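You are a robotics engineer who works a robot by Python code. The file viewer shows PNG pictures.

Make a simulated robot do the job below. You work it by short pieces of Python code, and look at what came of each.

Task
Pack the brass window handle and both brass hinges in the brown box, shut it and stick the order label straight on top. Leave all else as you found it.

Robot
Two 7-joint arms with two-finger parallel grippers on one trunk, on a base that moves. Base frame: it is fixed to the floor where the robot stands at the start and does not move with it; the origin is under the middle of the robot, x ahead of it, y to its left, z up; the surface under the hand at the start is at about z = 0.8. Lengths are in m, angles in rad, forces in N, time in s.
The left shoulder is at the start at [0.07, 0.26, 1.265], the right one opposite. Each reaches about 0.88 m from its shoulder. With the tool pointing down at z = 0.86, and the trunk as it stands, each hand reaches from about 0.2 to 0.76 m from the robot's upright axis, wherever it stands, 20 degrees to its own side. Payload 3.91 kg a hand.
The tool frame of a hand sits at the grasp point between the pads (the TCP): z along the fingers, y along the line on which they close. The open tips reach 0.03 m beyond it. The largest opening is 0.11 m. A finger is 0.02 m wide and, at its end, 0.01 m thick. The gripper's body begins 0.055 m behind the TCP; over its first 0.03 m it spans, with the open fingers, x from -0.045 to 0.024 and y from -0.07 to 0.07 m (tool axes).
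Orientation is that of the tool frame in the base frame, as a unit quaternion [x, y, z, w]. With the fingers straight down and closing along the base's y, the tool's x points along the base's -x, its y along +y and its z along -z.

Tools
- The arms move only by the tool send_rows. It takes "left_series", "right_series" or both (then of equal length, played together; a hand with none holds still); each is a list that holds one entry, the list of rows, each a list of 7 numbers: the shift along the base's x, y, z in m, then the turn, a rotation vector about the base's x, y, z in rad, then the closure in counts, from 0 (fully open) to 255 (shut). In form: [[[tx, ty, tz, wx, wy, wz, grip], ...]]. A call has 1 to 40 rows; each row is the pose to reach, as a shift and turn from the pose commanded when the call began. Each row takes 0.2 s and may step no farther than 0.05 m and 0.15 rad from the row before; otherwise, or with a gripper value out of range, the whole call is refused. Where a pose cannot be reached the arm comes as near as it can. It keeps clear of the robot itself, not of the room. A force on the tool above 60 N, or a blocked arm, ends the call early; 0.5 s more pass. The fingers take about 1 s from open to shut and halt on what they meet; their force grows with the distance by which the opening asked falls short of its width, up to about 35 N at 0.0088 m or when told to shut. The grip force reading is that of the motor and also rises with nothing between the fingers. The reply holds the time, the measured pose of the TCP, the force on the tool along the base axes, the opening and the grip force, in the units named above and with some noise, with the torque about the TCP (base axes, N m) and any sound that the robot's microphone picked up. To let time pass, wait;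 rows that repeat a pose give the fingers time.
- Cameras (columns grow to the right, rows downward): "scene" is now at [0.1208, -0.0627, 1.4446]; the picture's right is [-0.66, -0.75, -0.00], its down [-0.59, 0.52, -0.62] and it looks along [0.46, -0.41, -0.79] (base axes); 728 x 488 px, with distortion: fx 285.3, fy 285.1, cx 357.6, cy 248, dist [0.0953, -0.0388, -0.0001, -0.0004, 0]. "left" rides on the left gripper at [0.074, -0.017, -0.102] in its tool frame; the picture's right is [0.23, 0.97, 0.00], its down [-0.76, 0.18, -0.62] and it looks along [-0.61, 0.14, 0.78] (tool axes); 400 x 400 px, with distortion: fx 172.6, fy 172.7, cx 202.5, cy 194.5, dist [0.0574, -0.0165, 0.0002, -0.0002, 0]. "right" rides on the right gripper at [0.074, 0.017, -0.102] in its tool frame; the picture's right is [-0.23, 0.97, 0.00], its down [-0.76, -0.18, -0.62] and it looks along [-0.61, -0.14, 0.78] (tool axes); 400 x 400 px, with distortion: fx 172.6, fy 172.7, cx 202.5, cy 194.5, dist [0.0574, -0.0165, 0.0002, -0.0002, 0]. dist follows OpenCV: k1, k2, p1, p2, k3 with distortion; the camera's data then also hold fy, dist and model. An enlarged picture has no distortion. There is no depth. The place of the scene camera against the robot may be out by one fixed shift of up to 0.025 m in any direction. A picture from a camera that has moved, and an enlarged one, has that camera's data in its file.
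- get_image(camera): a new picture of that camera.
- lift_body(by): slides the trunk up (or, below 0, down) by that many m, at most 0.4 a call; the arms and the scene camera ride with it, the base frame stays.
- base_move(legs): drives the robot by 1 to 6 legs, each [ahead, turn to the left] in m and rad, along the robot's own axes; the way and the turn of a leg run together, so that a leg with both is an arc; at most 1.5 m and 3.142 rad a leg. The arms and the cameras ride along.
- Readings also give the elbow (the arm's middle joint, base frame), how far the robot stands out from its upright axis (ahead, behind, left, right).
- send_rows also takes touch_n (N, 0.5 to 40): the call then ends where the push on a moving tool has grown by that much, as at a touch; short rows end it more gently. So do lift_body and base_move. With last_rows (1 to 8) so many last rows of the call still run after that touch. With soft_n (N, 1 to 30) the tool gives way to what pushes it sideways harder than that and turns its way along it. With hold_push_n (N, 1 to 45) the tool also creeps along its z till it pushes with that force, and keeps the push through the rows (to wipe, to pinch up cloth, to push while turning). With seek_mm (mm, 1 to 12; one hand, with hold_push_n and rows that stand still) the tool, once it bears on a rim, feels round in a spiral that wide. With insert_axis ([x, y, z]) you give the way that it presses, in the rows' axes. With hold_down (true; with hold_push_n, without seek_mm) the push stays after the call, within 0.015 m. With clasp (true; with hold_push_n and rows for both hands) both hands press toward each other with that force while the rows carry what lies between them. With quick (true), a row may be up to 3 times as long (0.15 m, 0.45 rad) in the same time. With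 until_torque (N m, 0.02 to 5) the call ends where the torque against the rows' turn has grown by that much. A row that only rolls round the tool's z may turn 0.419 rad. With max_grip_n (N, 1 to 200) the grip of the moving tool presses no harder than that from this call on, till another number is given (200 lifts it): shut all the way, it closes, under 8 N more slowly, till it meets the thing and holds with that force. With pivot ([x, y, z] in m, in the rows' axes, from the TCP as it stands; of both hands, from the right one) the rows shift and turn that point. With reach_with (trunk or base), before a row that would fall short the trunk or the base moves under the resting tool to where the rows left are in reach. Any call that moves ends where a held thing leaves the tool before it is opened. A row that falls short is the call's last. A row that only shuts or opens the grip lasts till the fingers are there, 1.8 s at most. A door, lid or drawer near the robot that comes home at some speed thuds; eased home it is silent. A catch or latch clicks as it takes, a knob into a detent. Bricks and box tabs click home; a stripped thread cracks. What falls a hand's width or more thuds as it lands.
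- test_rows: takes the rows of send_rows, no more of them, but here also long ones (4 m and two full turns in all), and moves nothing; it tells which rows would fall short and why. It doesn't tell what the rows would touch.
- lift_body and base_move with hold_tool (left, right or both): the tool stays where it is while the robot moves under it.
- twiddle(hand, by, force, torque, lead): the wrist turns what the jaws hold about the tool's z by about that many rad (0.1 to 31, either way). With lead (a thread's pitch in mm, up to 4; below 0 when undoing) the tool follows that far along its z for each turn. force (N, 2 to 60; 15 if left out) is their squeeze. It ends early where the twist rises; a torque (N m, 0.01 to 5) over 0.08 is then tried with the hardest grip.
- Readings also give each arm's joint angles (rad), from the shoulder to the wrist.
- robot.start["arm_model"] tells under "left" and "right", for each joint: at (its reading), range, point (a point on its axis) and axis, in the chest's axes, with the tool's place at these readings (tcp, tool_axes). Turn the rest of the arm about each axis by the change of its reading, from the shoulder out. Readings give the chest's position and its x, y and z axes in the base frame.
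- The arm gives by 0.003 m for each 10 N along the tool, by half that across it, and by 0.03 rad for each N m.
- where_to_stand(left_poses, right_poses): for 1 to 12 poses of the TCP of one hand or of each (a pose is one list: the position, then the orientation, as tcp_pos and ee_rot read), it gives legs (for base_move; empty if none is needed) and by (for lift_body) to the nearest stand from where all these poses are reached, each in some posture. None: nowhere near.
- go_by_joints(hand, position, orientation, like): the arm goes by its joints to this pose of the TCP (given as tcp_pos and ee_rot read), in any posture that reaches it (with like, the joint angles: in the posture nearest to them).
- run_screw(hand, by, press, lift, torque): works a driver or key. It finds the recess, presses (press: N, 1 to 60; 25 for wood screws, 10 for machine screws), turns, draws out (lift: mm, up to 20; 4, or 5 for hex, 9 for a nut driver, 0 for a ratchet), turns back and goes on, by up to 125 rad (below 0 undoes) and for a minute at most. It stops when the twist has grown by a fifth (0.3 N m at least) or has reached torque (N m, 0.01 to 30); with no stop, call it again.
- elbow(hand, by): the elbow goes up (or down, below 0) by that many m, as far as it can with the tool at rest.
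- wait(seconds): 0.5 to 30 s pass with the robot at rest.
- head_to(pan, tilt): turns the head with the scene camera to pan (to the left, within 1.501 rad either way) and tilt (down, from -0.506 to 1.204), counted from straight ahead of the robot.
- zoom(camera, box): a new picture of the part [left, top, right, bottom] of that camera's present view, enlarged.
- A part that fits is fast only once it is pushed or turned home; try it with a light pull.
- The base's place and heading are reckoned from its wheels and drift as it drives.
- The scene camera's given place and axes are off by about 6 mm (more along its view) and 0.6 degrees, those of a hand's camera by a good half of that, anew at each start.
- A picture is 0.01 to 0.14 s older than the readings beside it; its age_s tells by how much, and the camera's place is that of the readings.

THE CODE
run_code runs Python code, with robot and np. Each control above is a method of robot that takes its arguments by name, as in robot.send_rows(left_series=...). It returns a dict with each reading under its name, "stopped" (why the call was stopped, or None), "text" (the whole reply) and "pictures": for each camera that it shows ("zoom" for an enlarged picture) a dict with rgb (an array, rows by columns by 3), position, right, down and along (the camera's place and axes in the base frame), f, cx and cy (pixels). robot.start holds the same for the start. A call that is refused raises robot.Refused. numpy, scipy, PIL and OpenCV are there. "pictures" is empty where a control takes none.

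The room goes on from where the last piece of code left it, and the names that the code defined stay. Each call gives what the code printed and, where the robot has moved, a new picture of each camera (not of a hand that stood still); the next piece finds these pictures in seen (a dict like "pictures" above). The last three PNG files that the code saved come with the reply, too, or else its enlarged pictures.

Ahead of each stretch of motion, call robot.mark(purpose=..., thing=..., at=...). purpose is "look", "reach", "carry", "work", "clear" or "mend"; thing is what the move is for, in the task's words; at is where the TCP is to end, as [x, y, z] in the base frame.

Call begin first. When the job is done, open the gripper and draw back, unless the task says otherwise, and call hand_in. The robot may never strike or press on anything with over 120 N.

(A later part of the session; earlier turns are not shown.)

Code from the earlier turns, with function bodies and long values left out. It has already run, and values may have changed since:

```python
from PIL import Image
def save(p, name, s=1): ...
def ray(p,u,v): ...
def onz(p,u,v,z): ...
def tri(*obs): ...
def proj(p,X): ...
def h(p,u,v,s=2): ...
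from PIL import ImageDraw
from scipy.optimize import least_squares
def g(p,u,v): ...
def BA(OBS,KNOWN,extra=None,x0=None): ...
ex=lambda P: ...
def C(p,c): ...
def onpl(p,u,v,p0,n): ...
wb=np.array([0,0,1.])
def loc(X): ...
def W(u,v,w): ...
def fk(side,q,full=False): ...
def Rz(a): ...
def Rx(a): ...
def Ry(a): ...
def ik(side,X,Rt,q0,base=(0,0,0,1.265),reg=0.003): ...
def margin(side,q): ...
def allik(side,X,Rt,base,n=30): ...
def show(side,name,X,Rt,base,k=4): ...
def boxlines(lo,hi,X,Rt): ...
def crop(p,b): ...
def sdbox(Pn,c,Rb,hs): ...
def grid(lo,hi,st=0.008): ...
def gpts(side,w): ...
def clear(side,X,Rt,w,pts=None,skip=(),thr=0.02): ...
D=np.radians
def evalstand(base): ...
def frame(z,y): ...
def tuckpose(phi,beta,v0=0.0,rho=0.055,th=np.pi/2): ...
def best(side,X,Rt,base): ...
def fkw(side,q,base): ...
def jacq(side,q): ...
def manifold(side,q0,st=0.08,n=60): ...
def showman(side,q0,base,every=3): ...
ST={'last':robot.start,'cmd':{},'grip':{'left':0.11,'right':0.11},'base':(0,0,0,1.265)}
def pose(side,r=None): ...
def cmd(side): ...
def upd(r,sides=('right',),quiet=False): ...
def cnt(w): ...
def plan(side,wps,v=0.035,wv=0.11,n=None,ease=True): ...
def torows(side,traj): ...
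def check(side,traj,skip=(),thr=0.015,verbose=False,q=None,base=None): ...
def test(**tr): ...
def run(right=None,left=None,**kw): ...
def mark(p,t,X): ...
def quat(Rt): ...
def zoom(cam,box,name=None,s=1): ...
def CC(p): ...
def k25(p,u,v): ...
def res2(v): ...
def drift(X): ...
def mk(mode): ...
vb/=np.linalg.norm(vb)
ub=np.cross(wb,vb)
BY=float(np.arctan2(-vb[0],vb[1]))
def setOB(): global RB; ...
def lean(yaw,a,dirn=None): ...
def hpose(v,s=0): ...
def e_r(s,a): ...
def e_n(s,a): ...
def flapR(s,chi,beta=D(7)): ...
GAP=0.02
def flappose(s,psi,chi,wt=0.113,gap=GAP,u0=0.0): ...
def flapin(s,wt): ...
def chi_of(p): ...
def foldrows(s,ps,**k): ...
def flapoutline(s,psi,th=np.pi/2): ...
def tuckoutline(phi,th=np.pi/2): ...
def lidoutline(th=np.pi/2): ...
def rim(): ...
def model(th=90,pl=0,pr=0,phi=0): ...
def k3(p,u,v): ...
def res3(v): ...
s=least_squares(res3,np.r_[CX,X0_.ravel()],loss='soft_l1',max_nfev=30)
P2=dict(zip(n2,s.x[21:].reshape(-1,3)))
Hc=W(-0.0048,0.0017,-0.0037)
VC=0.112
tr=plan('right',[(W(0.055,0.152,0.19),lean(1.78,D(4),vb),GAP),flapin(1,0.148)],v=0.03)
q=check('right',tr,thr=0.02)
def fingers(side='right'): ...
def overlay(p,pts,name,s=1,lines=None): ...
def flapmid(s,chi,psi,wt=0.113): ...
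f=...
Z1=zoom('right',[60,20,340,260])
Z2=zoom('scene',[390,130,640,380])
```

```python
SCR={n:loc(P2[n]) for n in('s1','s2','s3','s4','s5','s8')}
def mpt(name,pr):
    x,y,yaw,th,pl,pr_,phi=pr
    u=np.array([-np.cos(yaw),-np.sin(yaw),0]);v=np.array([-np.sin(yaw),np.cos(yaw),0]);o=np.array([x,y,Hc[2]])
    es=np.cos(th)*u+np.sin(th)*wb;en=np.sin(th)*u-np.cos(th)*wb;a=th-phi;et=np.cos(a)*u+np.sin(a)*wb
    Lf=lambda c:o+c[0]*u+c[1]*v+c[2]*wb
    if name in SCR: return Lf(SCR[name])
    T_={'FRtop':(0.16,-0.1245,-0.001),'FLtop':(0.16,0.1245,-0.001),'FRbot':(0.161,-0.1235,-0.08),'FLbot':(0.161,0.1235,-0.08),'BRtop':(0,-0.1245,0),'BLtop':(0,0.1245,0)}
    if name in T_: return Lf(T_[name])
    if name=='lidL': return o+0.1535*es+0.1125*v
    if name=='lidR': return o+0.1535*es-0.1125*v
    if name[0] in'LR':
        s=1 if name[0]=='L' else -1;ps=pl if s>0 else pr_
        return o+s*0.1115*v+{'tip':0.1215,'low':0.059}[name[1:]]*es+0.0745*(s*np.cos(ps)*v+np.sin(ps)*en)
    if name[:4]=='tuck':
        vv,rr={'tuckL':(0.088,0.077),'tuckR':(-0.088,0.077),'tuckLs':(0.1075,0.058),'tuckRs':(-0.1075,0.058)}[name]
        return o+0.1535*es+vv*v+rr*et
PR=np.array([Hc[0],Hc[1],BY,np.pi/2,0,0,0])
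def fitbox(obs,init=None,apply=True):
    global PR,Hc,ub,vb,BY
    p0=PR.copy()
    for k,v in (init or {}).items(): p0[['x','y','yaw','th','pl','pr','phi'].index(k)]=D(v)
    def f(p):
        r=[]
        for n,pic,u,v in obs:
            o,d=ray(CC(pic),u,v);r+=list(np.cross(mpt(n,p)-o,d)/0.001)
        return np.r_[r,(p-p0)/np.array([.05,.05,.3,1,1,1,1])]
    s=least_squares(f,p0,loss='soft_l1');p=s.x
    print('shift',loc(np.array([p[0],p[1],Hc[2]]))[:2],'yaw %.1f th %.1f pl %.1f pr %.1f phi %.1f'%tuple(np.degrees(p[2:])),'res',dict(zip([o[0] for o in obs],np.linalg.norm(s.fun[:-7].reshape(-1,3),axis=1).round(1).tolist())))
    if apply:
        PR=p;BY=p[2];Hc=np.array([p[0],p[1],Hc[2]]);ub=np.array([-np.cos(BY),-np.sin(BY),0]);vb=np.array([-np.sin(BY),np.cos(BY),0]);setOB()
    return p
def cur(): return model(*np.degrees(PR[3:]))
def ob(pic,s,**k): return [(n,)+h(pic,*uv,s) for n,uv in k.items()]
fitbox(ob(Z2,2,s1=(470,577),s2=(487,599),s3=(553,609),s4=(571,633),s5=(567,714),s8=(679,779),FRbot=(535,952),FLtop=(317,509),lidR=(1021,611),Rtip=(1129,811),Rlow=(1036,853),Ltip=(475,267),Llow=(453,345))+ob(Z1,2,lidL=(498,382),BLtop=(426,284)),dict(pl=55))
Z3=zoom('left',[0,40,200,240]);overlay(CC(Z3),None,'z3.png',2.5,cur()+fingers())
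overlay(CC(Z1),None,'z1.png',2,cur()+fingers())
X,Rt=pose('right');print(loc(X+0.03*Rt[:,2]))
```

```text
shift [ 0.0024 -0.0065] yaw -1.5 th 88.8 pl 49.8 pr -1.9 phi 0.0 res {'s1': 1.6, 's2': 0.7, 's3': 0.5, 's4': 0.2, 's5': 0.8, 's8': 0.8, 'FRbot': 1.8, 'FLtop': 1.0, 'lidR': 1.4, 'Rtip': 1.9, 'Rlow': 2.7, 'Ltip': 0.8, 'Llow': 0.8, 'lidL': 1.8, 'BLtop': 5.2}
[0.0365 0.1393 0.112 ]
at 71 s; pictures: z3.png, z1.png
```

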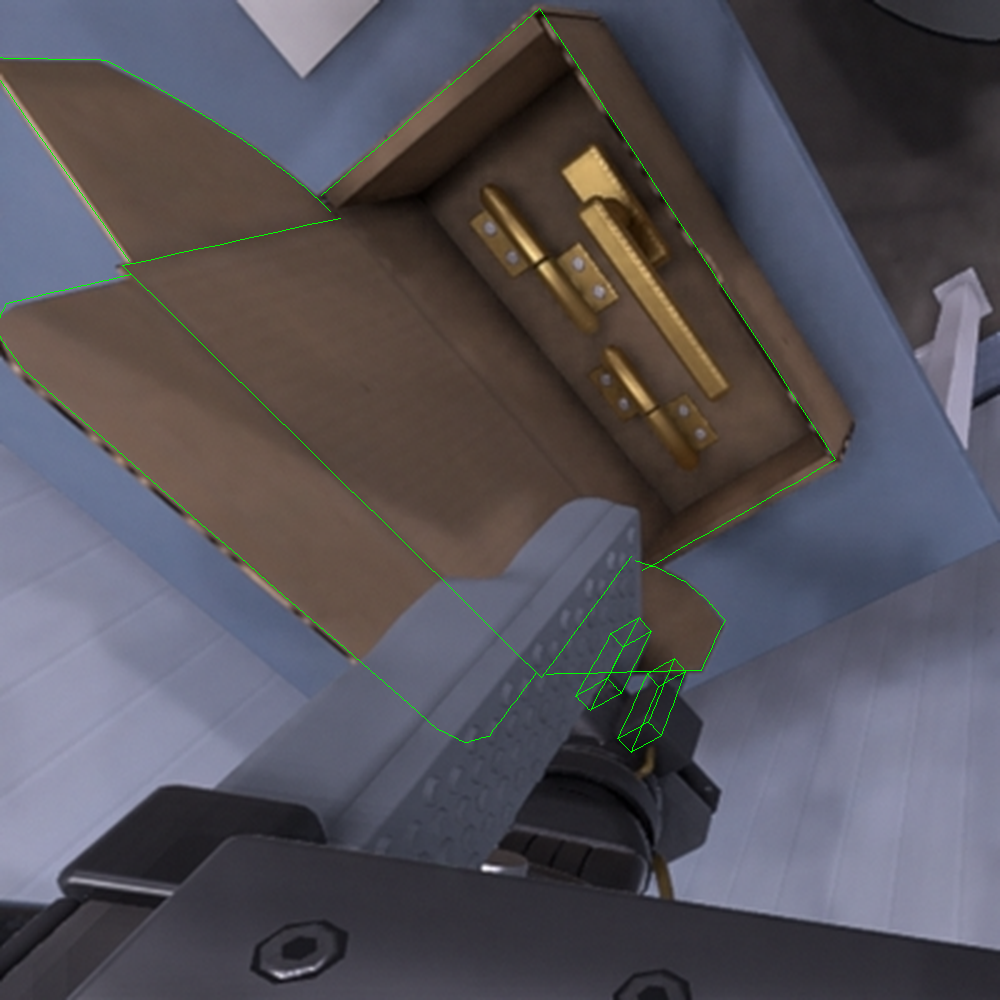

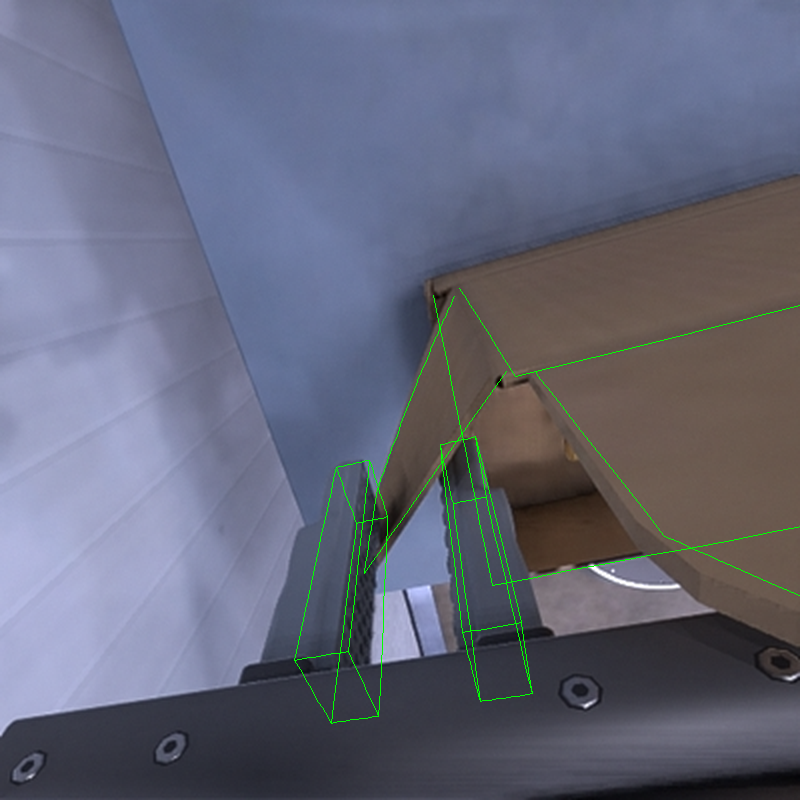

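```python
VC=0.1115
from scipy.optimize import brentq
def gam(g,beta): 
    we=0.02*np.cos(beta)+0.018*np.sin(beta)
    return 0. if g<=0.0026 else brentq(lambda a:we*np.tan(a)+0.0025/np.cos(a)-g,0,1.4)
def couple(s,chi,beta,g,rc=0.046,wc=0.121,u0=0.002,psi=None):
    chi,beta=D(chi),D(beta);ps=chi-gam(g+0.0007,beta) if psi is None else D(psi);Rt=flapR(s,chi,beta)
    Cn=W(u0,s*VC,wc)+rc*e_r(s,ps)
    return (Cn-0.021*Rt[:,2],Rt,g),np.degrees(ps)
sched=[(90,10,0.02),(91,14,0.016),(95,18,0.016),(98,21,0.012),(103,24,0.012),(105,26,0.008),(110,28,0.008),(112,29,0.0035),(117,30,0.0035),(122,30,0.0035),(125,30,0.0035)]
fs=[couple(1,*a) for a in sched];print([round(p) for _,p in fs]);f=[a for a,_ in fs]
print(f[0][0]-cmd('right')[0])
check('right',f,skip=('dustL',),thr=0.025,verbose=True);test(right=f)
b=best('right',*flapin(-1,0.113)[:2],ST['base'])
fr=[couple(-1,*a)[0] for a in [(40,7,0.02),(60,7,0.02),(80,7,0.02)]+sched]
check('right',fr,q=b[1],skip=('dustR','dustL'),thr=0.025,verbose=True)
```

```text
[52, 61, 66, 76, 82, 92, 97, 108, 113, 118, 121]
[-0.003  -0.0004 -0.0011]
   [0.445 0.393 1.025] [ 1.97 -0.1  -2.25  1.37 -1.06  0.39  0.73] 0.0 {'cam/tuck': 0.009}
   [0.44  0.387 1.025] [ 1.98 -0.13 -2.26  1.43 -1.08  0.33  0.77] 0.0 {'cam/tuck': 0.013}
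   [0.437 0.383 1.024] [ 2.   -0.15 -2.27  1.49 -1.08  0.26  0.76] 0.0 {'cam/tuck': 0.018}
   [0.433 0.375 1.024] [ 2.02 -0.15 -2.27  1.57 -1.08  0.2   0.78] 0.0 {'cam/tuck': 0.022}
   [0.431 0.37  1.023] [ 2.04 -0.16 -2.28  1.64 -1.07  0.12  0.77] 0.0 {}
   [0.43  0.361 1.023] [ 2.05 -0.16 -2.28  1.7  -1.08  0.06  0.78] 0.0 {}
   [0.43  0.356 1.023] [ 2.06 -0.15 -2.29  1.77 -1.06 -0.01  0.75] 0.0 {}
   [0.431 0.347 1.023] [ 2.07 -0.14 -2.3   1.83 -1.05 -0.06  0.76] 0.0 {}
   [0.433 0.342 1.022] [ 2.08 -0.12 -2.31  1.88 -1.03 -0.13  0.7 ] 0.0 {}
   [0.435 0.338 1.022] [ 2.09 -0.08 -2.31  1.93 -0.99 -0.18  0.63] 0.0 {'fing/lid': 0.023, 'body/tuck': 0.023}
   [0.436 0.335 1.022] [ 2.09 -0.06 -2.32  1.95 -0.97 -0.21  0.58] 0.0 {'fing/lid': 0.022, 'body/tuck': 0.019, 'cam/tuck': 0.025}
check right 11 rows; margin 0.24 err 0.000 q [ 2.09 -0.06 -2.32  1.95 -0.97 -0.21  0.58] el [0.44 0.15 1.43] {'cam/tuck': 0.009, 'fing/lid': 0.022, 'body/tuck': 0.019}
every row is in reach
   [0.475 0.093 1.025] [ 2.12  0.71 -2.24  2.46 -1.08 -0.08  0.02] 0.0 {'fing/sheet': 0.021, 'body/sheet': 0.009, 'body/tuck': 0.024}
   [0.459 0.097 1.025] [ 2.12  0.61 -2.25  2.49 -1.08 -0.08  0.48] 0.0 {'fing/sheet': 0.007, 'body/sheet': 0.008, 'body/tuck': 0.023}
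   [0.445 0.107 1.025] [ 2.12  0.51 -2.25  2.48 -1.07 -0.05  0.91] 0.0 {'fing/sheet': 0.012, 'body/sheet': 0.011, 'body/tuck': 0.022}
   [0.438 0.114 1.025] [ 2.12  0.41 -2.25  2.48 -1.08 -0.06  1.17] 0.0 {'fing/sheet': 0.02, 'body/sheet': 0.014}
   [0.433 0.12  1.025] [ 2.14  0.3  -2.28  2.49 -1.07 -0.1   1.29] 0.0 {'body/sheet': 0.016}
   [0.43  0.124 1.024] [ 2.14  0.21 -2.28  2.49 -1.1  -0.1   1.44] 0.0 {'body/sheet': 0.02}
   [0.427 0.132 1.024] [ 2.14  0.13 -2.28  2.47 -1.12 -0.07  1.54] 0.0 {}
   [0.425 0.137 1.023] [ 2.13  0.06 -2.29  2.43 -1.14 -0.02  1.65] 0.0 {}
   [0.424 0.146 1.023] [ 2.13  0.02 -2.29  2.39 -1.16  0.01  1.68] 0.0 {}
   [0.424 0.151 1.023] [ 2.12 -0.02 -2.29  2.34 -1.17  0.07  1.74] 0.0 {}
   [0.426 0.16  1.023] [ 2.12 -0.03 -2.29  2.29 -1.18  0.11  1.74] 0.0 {}
   [0.428 0.165 1.022] [ 2.11 -0.04 -2.3   2.23 -1.19  0.17  1.78] 0.0 {}
   [0.43  0.169 1.022] [ 2.1  -0.04 -2.3   2.18 -1.19  0.22  1.8 ] 0.0 {'fing/lid': 0.023, 'body/tuck': 0.023}
   [0.432 0.172 1.022] [ 2.1  -0.03 -2.31  2.15 -1.19  0.25  1.82] 0.0 {'fing/lid': 0.022, 'body/tuck': 0.019}
check right 14 rows; margin 0.02 err 0.000 q [ 2.1  -0.03 -2.31  2.15 -1.19  0.25  1.82] el [0.44 0.14 1.43] {'fing/sheet': 0.007, 'body/sheet': 0.008, 'body/tuck': 0.019, 'fing/lid': 0.022}
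at 71 s; pictures: scene
```

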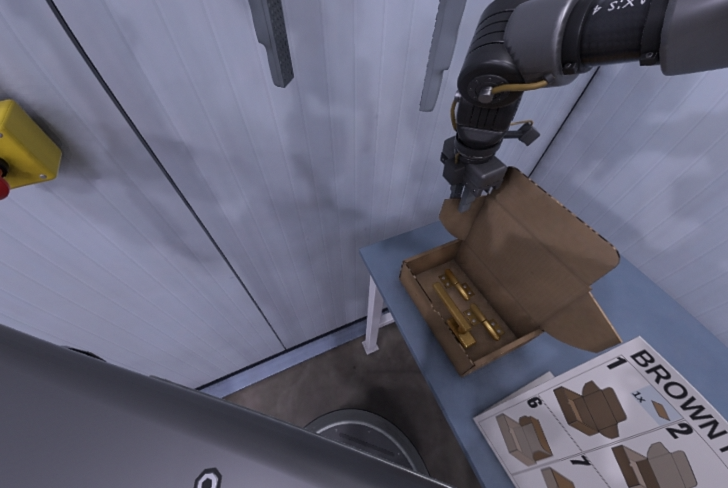

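```python
f=[couple(1,*a,rc=0.045)[0] for a in sched]
run(right=f,max_grip_n=10)
Z1=zoom('right',[60,20,340,260]);overlay(CC(Z1),None,'z1.png',2,model(th=89,pl=121)+fingers())
Z2=zoom('scene',[390,130,640,380]);overlay(CC(Z2),None,'z2.png',2,model(th=89,pl=121)+fingers())
Z3=zoom('left',[0,40,200,240]);overlay(CC(Z3),None,'z3.png',2.5,model(th=89,pl=121)+fingers())
```

```text
t 73.4 stopped: stopped in row 11 (right hand): the held thing left the tool; the commanded pose is now the measured one base [ 0.003 -0.     0.82   1.257]
  right [0.4327 0.3424 1.0226] loc [0.0536 0.0889 0.1393] w 0.0039 gf 1.9 F [0.7, 1.2, 0.0] M [-0.05, 0.02, -0.08] 
   q [2.021, -0.065, -2.215, 1.864, -1.14, -0.155, 0.663] el [0.437, 0.1582, 1.403]
  >> right joints allow a turn about the tool's z of: [2.269, -3.665]
  >> stopped in row 11 (right hand): the held thing left the tool; the commanded pose is now the measured one
  err [-0.0044  0.0069  0.0001] [-0.004 -0.002 -0.142]
at 74 s; pictures: scene, right, z1.png, z2.png, z3.png
```

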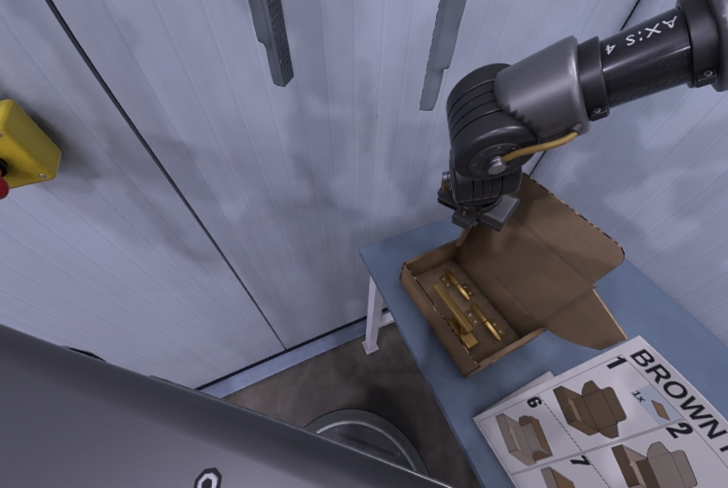

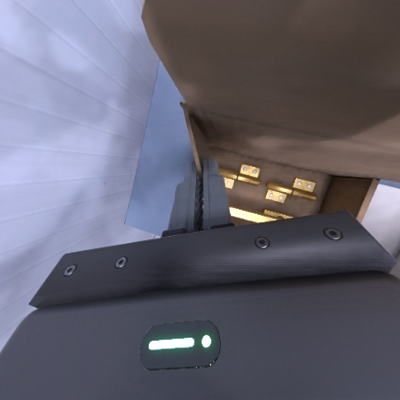

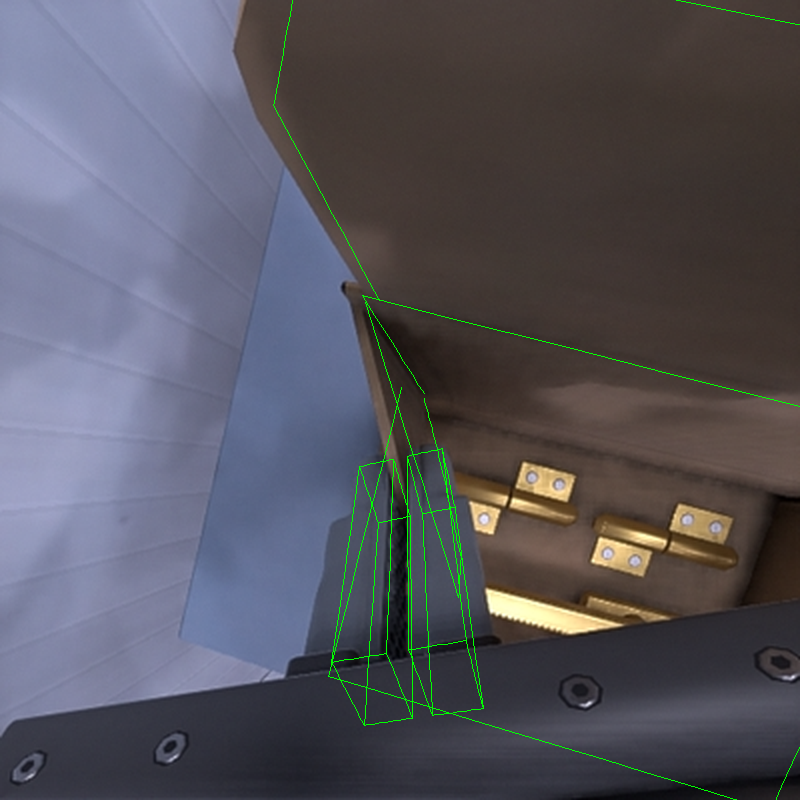

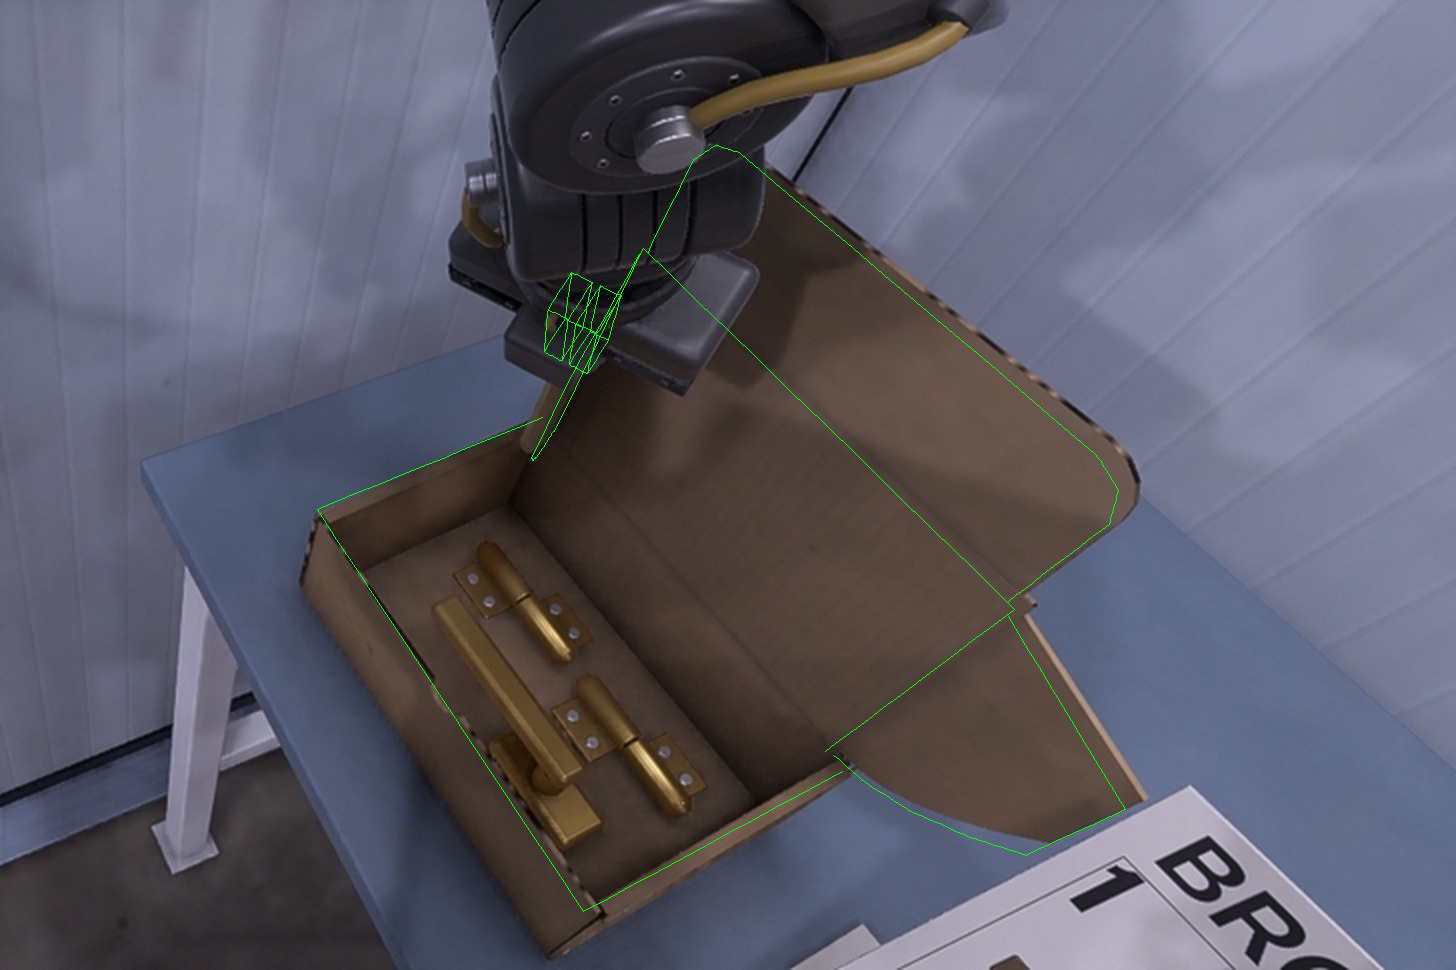

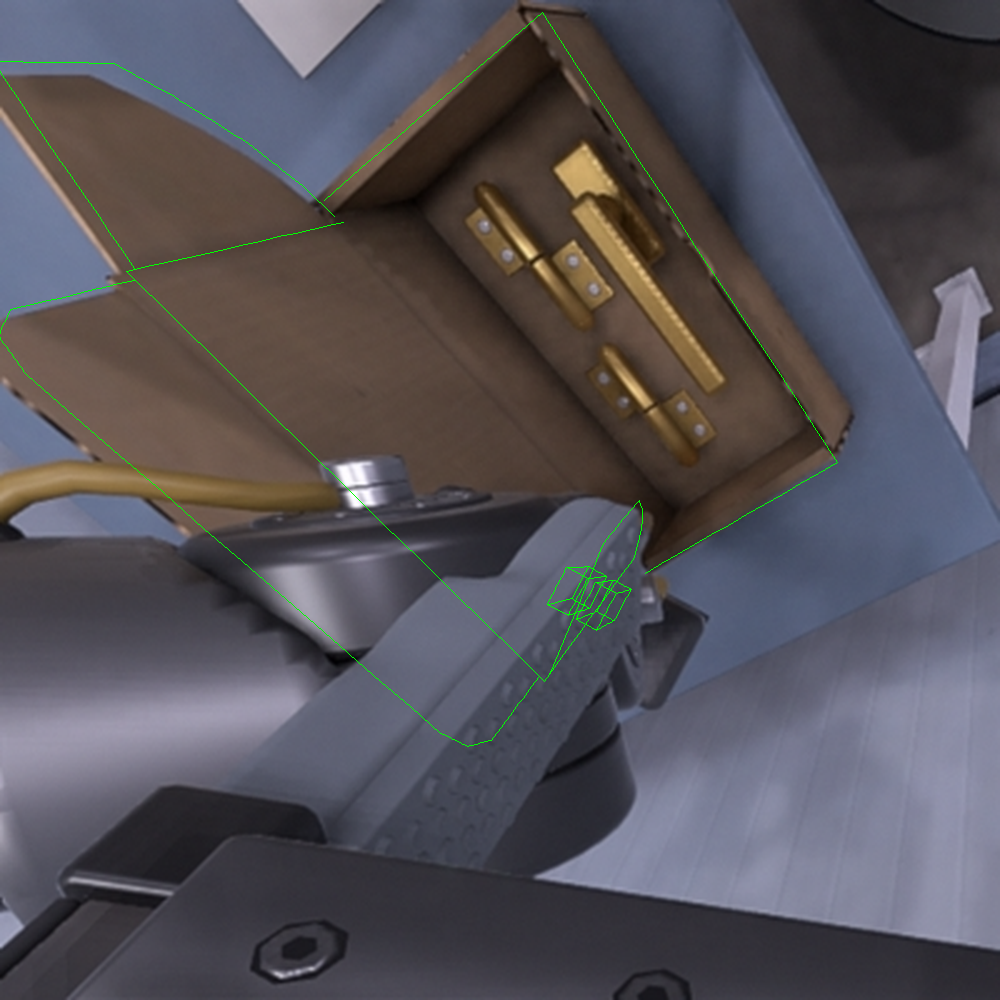

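```python
fitbox(ob(Z2,2,s1=(472,579),s2=(489,602),s3=(555,609),s4=(573,633),s5=(572,716),s8=(685,779),FRbot=(552,960),FLtop=(317,516),lidR=(1036,605),Llow=(521,447))+ob(Z1,2,lidL=(343,287),s3=(531,477),s4=(558,484),s5=(608,554),s8=(716,527))+ob(Z3,2.5,FRtop=(518,5),lidR=(106,279),s1=(699,430),s8=(484,226)),dict(pl=112))
X,Rt=pose('right');Cn=loc(X+0.021*Rt[:,2]);print(Cn,np.hypot(Cn[0],Cn[1]-VC),np.degrees(np.arctan2(Cn[0]-0.121*np.cos(PR[3]),Cn[1]-VC)),'chi',np.degrees(np.arctan2(-Rt[:,0]@ub,-Rt[:,0]@vb)))
overlay(CC(Z1),None,'z1.png',2,cur()+fingers())
```

```text
shift [-0.0024  0.    ] yaw 0.7 th 90.0 pl 112.9 pr -1.9 phi 0.0 res {'s1': 0.8, 's2': 1.0, 's3': 4.4, 's4': 4.5, 's5': 2.2, 's8': 2.8, 'FRbot': 0.7, 'FLtop': 0.7, 'lidR': 0.7, 'Llow': 2.4, 'lidL': 2.7, 'FRtop': 1.6}
[0.0431 0.0952 0.1211] 0.04605651147881304 110.72662032731404 chi 114.9009913731238
at 74 s; pictures: z1.png
```

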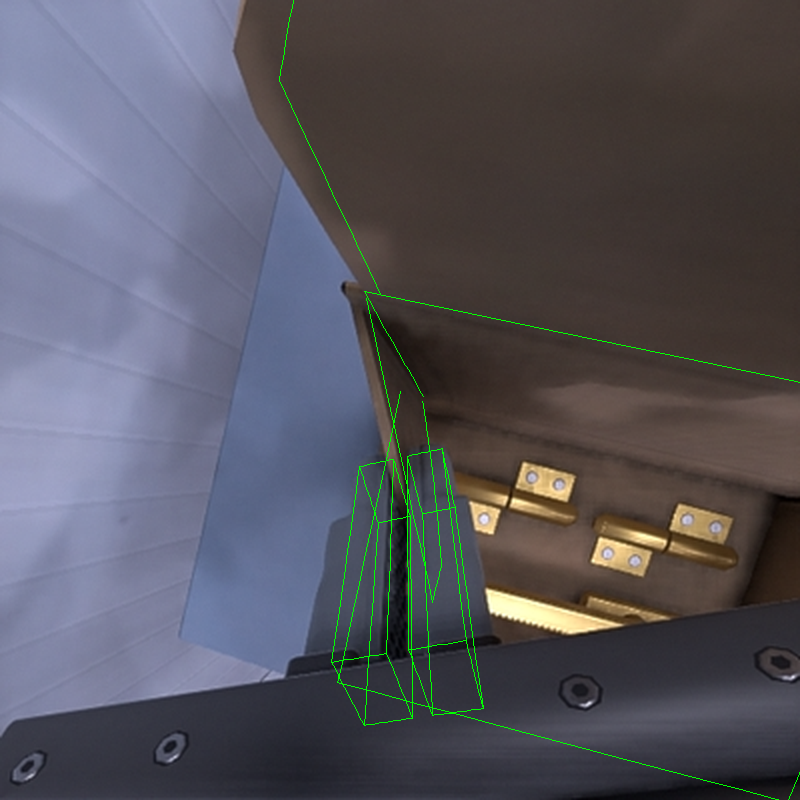

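```python
ST['grip']['right']=0.0035
f=[couple(1,c,30,0.0035,u0=0)[0] for c in(120,124,128,128)]
f+=[couple(1,121,30,0.0035,u0=0)[0],couple(1,113,28,0.012,u0=0,psi=110)[0],couple(1,106,26,0.02,u0=0,psi=103)[0],couple(1,100,24,0.026,u0=0,psi=98)[0],couple(1,99,24,0.026,u0=0,psi=97)[0]]
check('right',f,skip=('dustL',),thr=0.025)
run(right=f)
Z1=zoom('right',[60,20,340,260]);overlay(CC(Z1),None,'z1.png',2,model(th=90,pl=90)+fingers())
Z2=zoom('scene',[390,130,640,380]);overlay(CC(Z2),None,'z2.png',2,model(th=90,pl=90)+fingers())
```

```text
check right 9 rows; margin 0.27 err 0.000 q [ 1.99 -0.1  -2.17  1.67 -1.2   0.06  0.78] el [0.43 0.17 1.39] {'fing/lid': 0.018, 'body/tuck': 0.013, 'cam/tuck': 0.022}
t 75.9 stopped: None base [ 0.003 -0.     0.82   1.259]
  right [0.4312 0.3568 1.0243] loc [0.054  0.1053 0.141 ] w 0.0259 gf 0.4 F [-0.3, 0.6, -0.2] M [-0.02, 0.01, -0.07] 
   q [1.984, -0.096, -2.182, 1.665, -1.194, 0.066, 0.771] el [0.43, 0.1711, 1.3918]
  >> right joints allow a turn about the tool's z of: [2.269, -3.84]
  err [0.0001 0.0007 0.0008] [-0.003  0.006 -0.001]
at 76 s; pictures: scene, right, z1.png, z2.png
```

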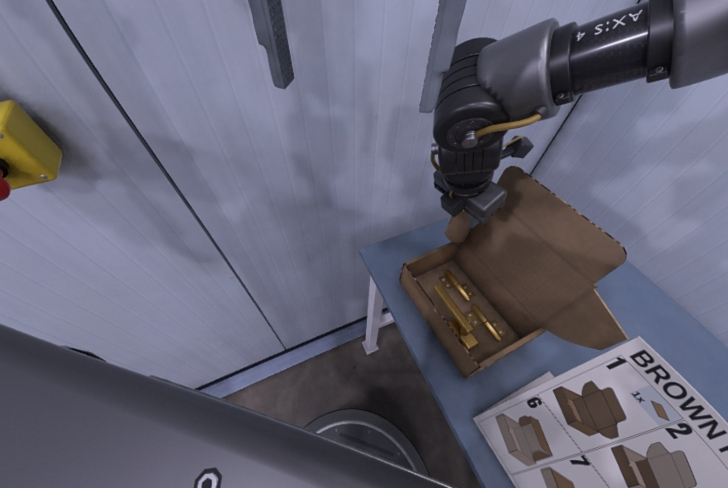

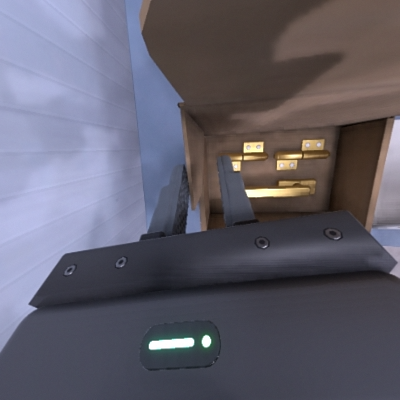

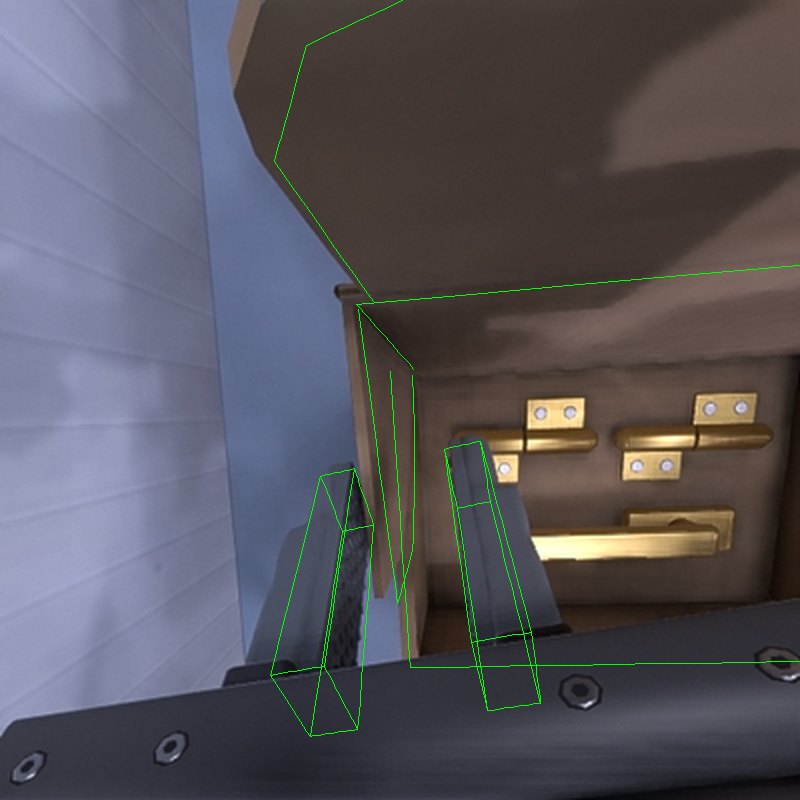

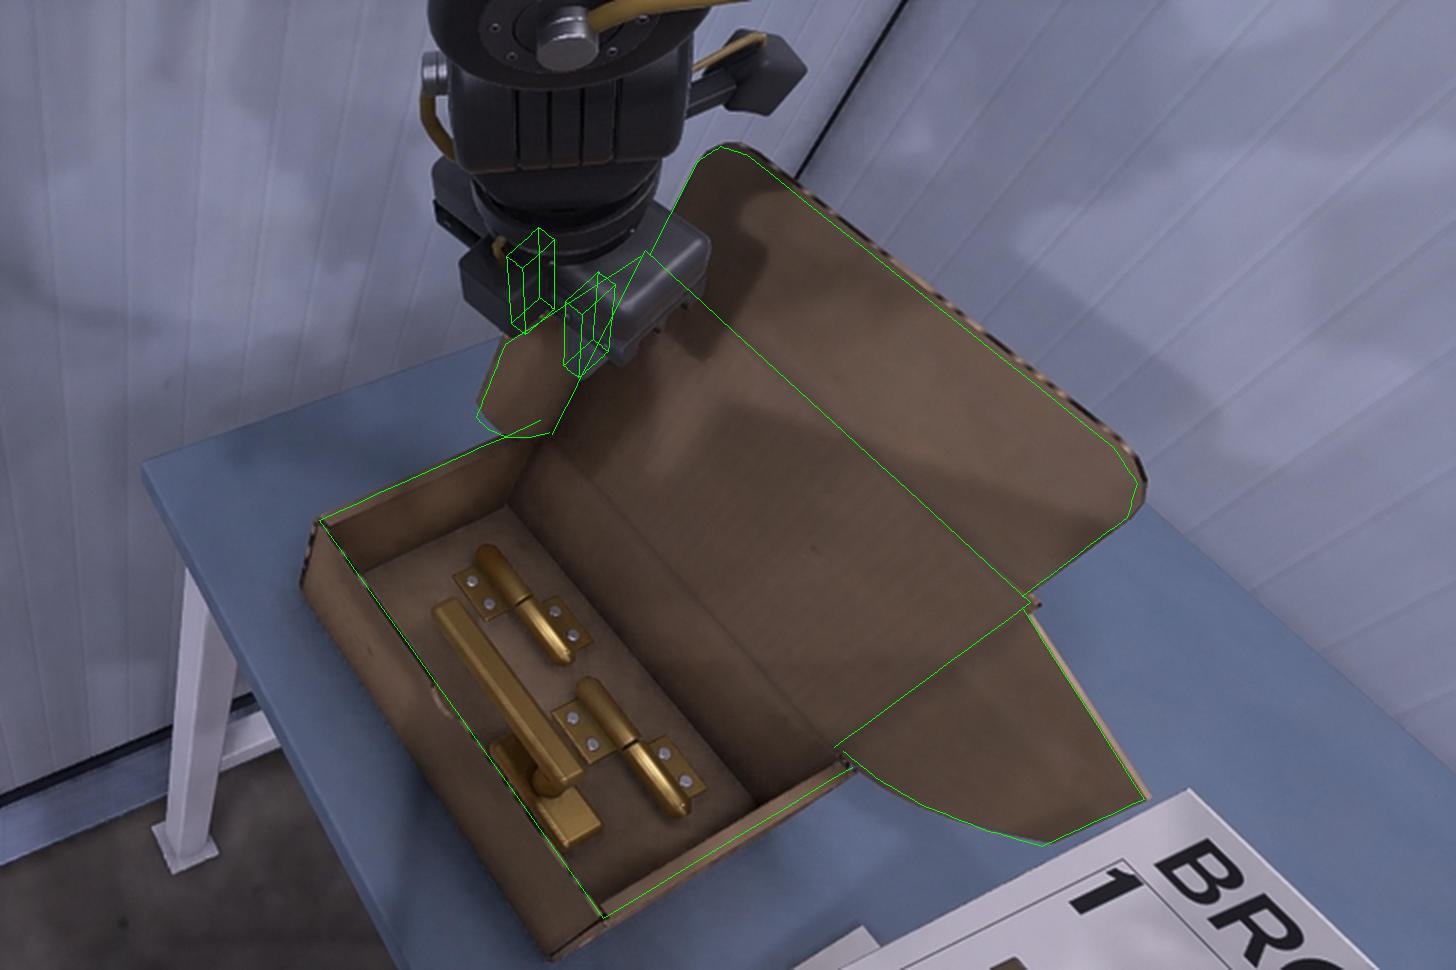

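```python
X,Rt=cmd('right')
run(right=[(X,Rt,0.062)])
Z1=zoom('right',[60,20,340,260]);overlay(CC(Z1),None,'z1.png',2,model(th=90,pl=80)+fingers())
Z2=zoom('scene',[390,130,640,380]);overlay(CC(Z2),None,'z2.png',2,model(th=90,pl=80)+fingers())
```

```text
t 76.7 stopped: None base [ 0.003 -0.     0.82   1.259]
  right [0.4312 0.3564 1.024 ] loc [0.054  0.1049 0.1407] w 0.0621 gf 0.4 F [-0.3, 0.9, 0.6] M [0.0, 0.02, 0.01] 
   q [1.984, -0.096, -2.182, 1.663, -1.194, 0.066, 0.77] el [0.43, 0.1711, 1.3918]
  >> right joints allow a turn about the tool's z of: [2.269, -3.84]
  err [0.0001 0.0003 0.0005] [-0.003  0.006 -0.001]
at 77 s; pictures: scene, right, z1.png, z2.png
```

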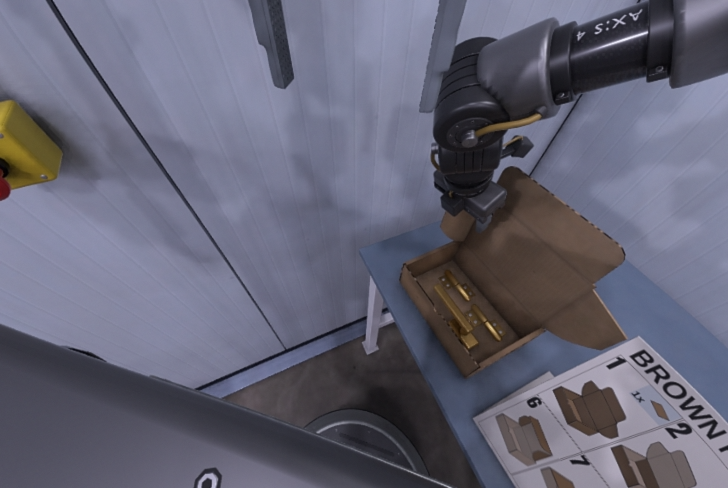

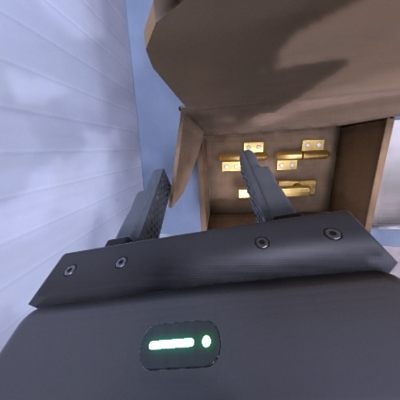

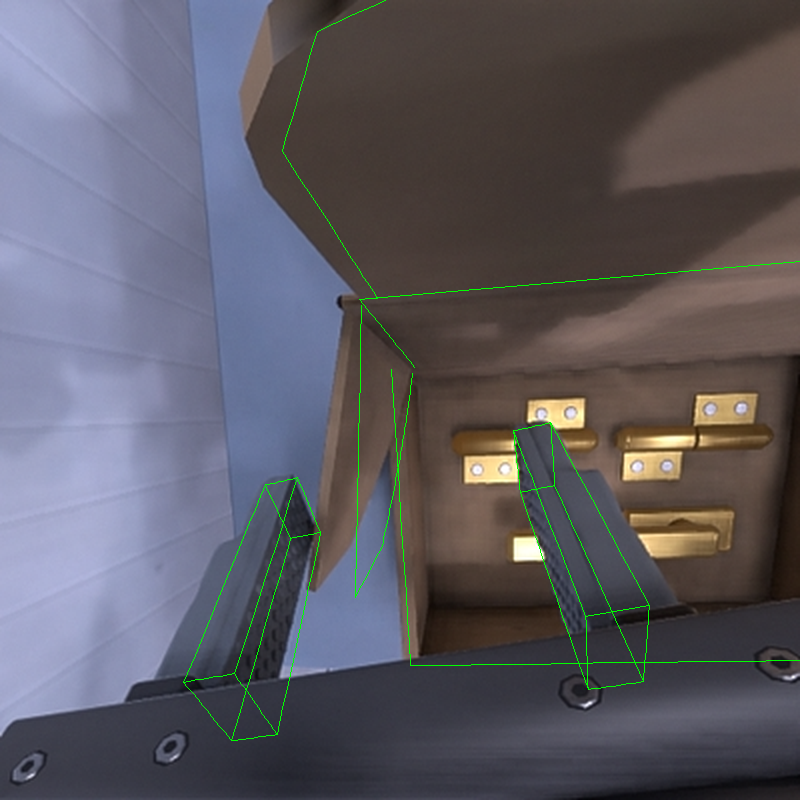

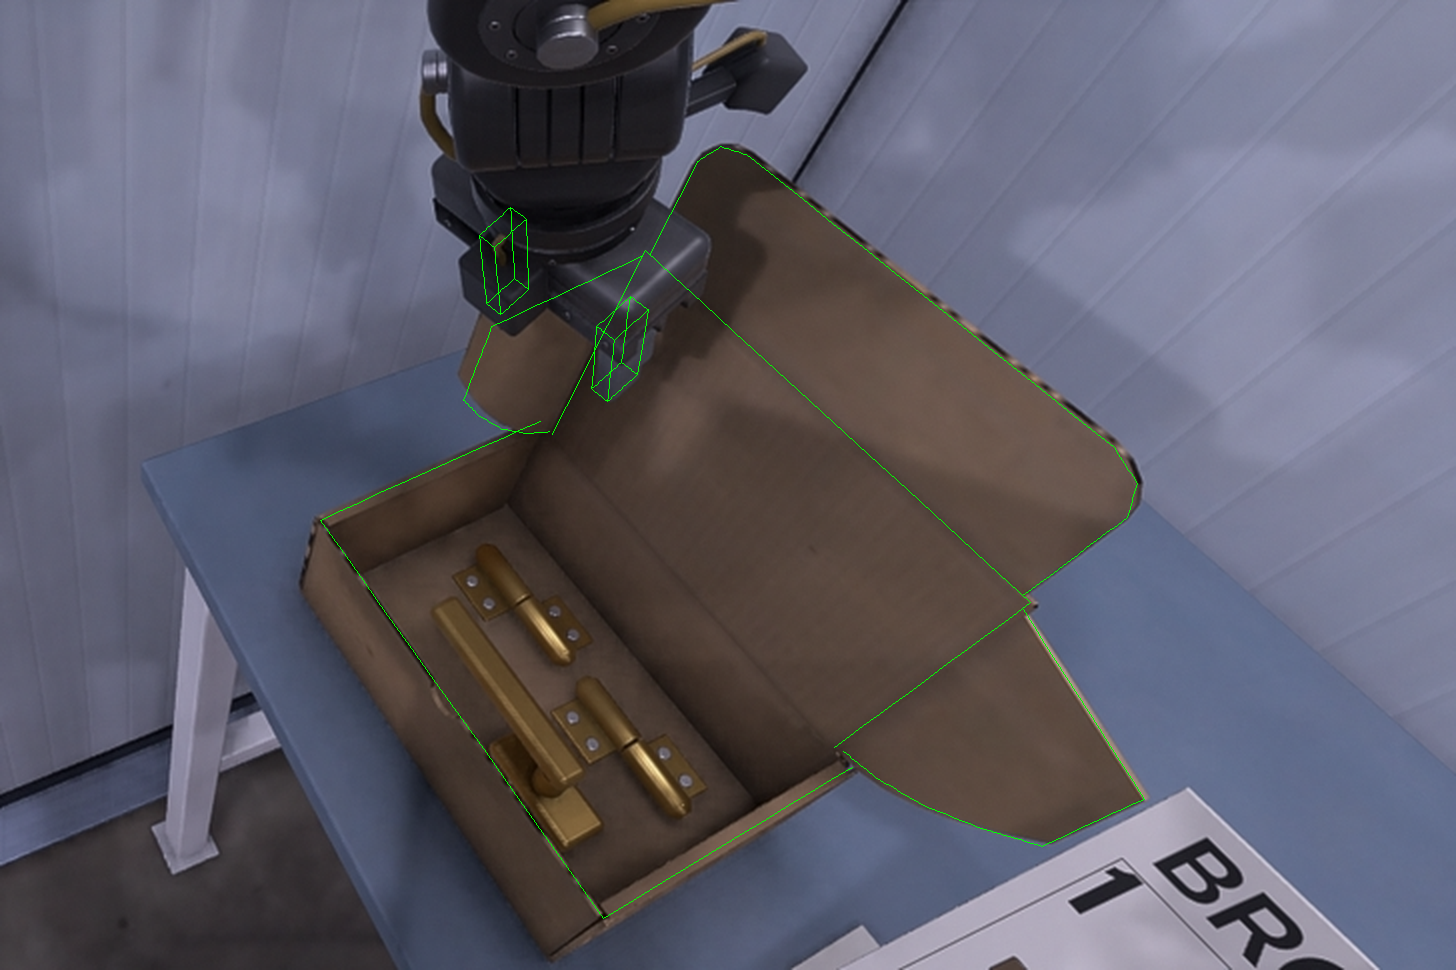

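```python
print(ST['last']['text'])
X,Rt=cmd('right')
run(right=[(X,Rt,0.11)])
Z1=zoom('right',[60,20,340,260]);overlay(CC(Z1),None,'z1.png',2,model(th=90,pl=60)+fingers())
Z2=zoom('scene',[390,130,640,380]);overlay(CC(Z2),None,'z2.png',2,model(th=90,pl=60)+fingers())
print(ST['last'].get('right_mean force'))
```

```text
t: 76.7
left_tcp_pos: [0.1793, 0.3258, 1.3393]
left_ee_rot: [-0.397, 0.918, -0.001, 0.0]
left_ft_force: [-0.3, 0.2, -0.7]
left_mean force: [0.09, 0.26, -0.17]
left_moment: [-0.02, 0.0, 0.0]
left_width: 0.11
left_grasp_force: 0.1
left_joint angles: [2.669, 0.267, -1.799, 1.936, -1.206, 1.011, -2.972]
left_elbow: [-0.0756, 0.4036, 1.5889]
right_tcp_pos: [0.4312, 0.3564, 1.024]
right_ee_rot: [0.975, 0.082, 0.204, -0.016]
right_ft_force: [-0.3, 0.9, 0.6]
right_mean force: [0.47, 0.2, -0.17]
right_moment: [0.0, 0.02, 0.01]
right_width: 0.0621
right_grasp_force: 0.4
right_joint angles: [1.984, -0.096, -2.182, 1.663, -1.194, 0.066, 0.77]
right_elbow: [0.43, 0.1711, 1.3918]
right joints allow a turn about the tool's z of: [2.269, -3.84]
trunk travel left (down, up): [-0.769, 0.171]
robot x, y, heading: [0.0026, -0.0002, 0.82]
stands out: [0.597, 0.284, 0.394, 0.323]
chest position: [0.001, 0.0008, 1.2593]
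chest axes: [[0.6843, 0.7292, -0.0001], [-0.7292, 0.6843, 0.0], [0.0001, 0.0001, 1.0]]
head pan, tilt: [0.302, 0.949]
t 77.7 stopped: None base [ 0.003 -0.     0.82   1.259]
  right [0.431  0.3563 1.0235] loc [0.0542 0.1048 0.1402] w 0.1097 gf 0.0 F [0.1, -0.4, -0.2] M [-0.01, 0.02, 0.01] 
   q [1.983, -0.096, -2.18, 1.667, -1.194, 0.059, 0.775] el [0.43, 0.1711, 1.3918]
  >> right joints allow a turn about the tool's z of: [2.269, -3.84]
  err [-0.0001  0.0002  0.    ] [-0.001  0.    -0.001]
[-0.07, 0.24, -0.07]
at 78 s; pictures: scene, right, z1.png, z2.png
```

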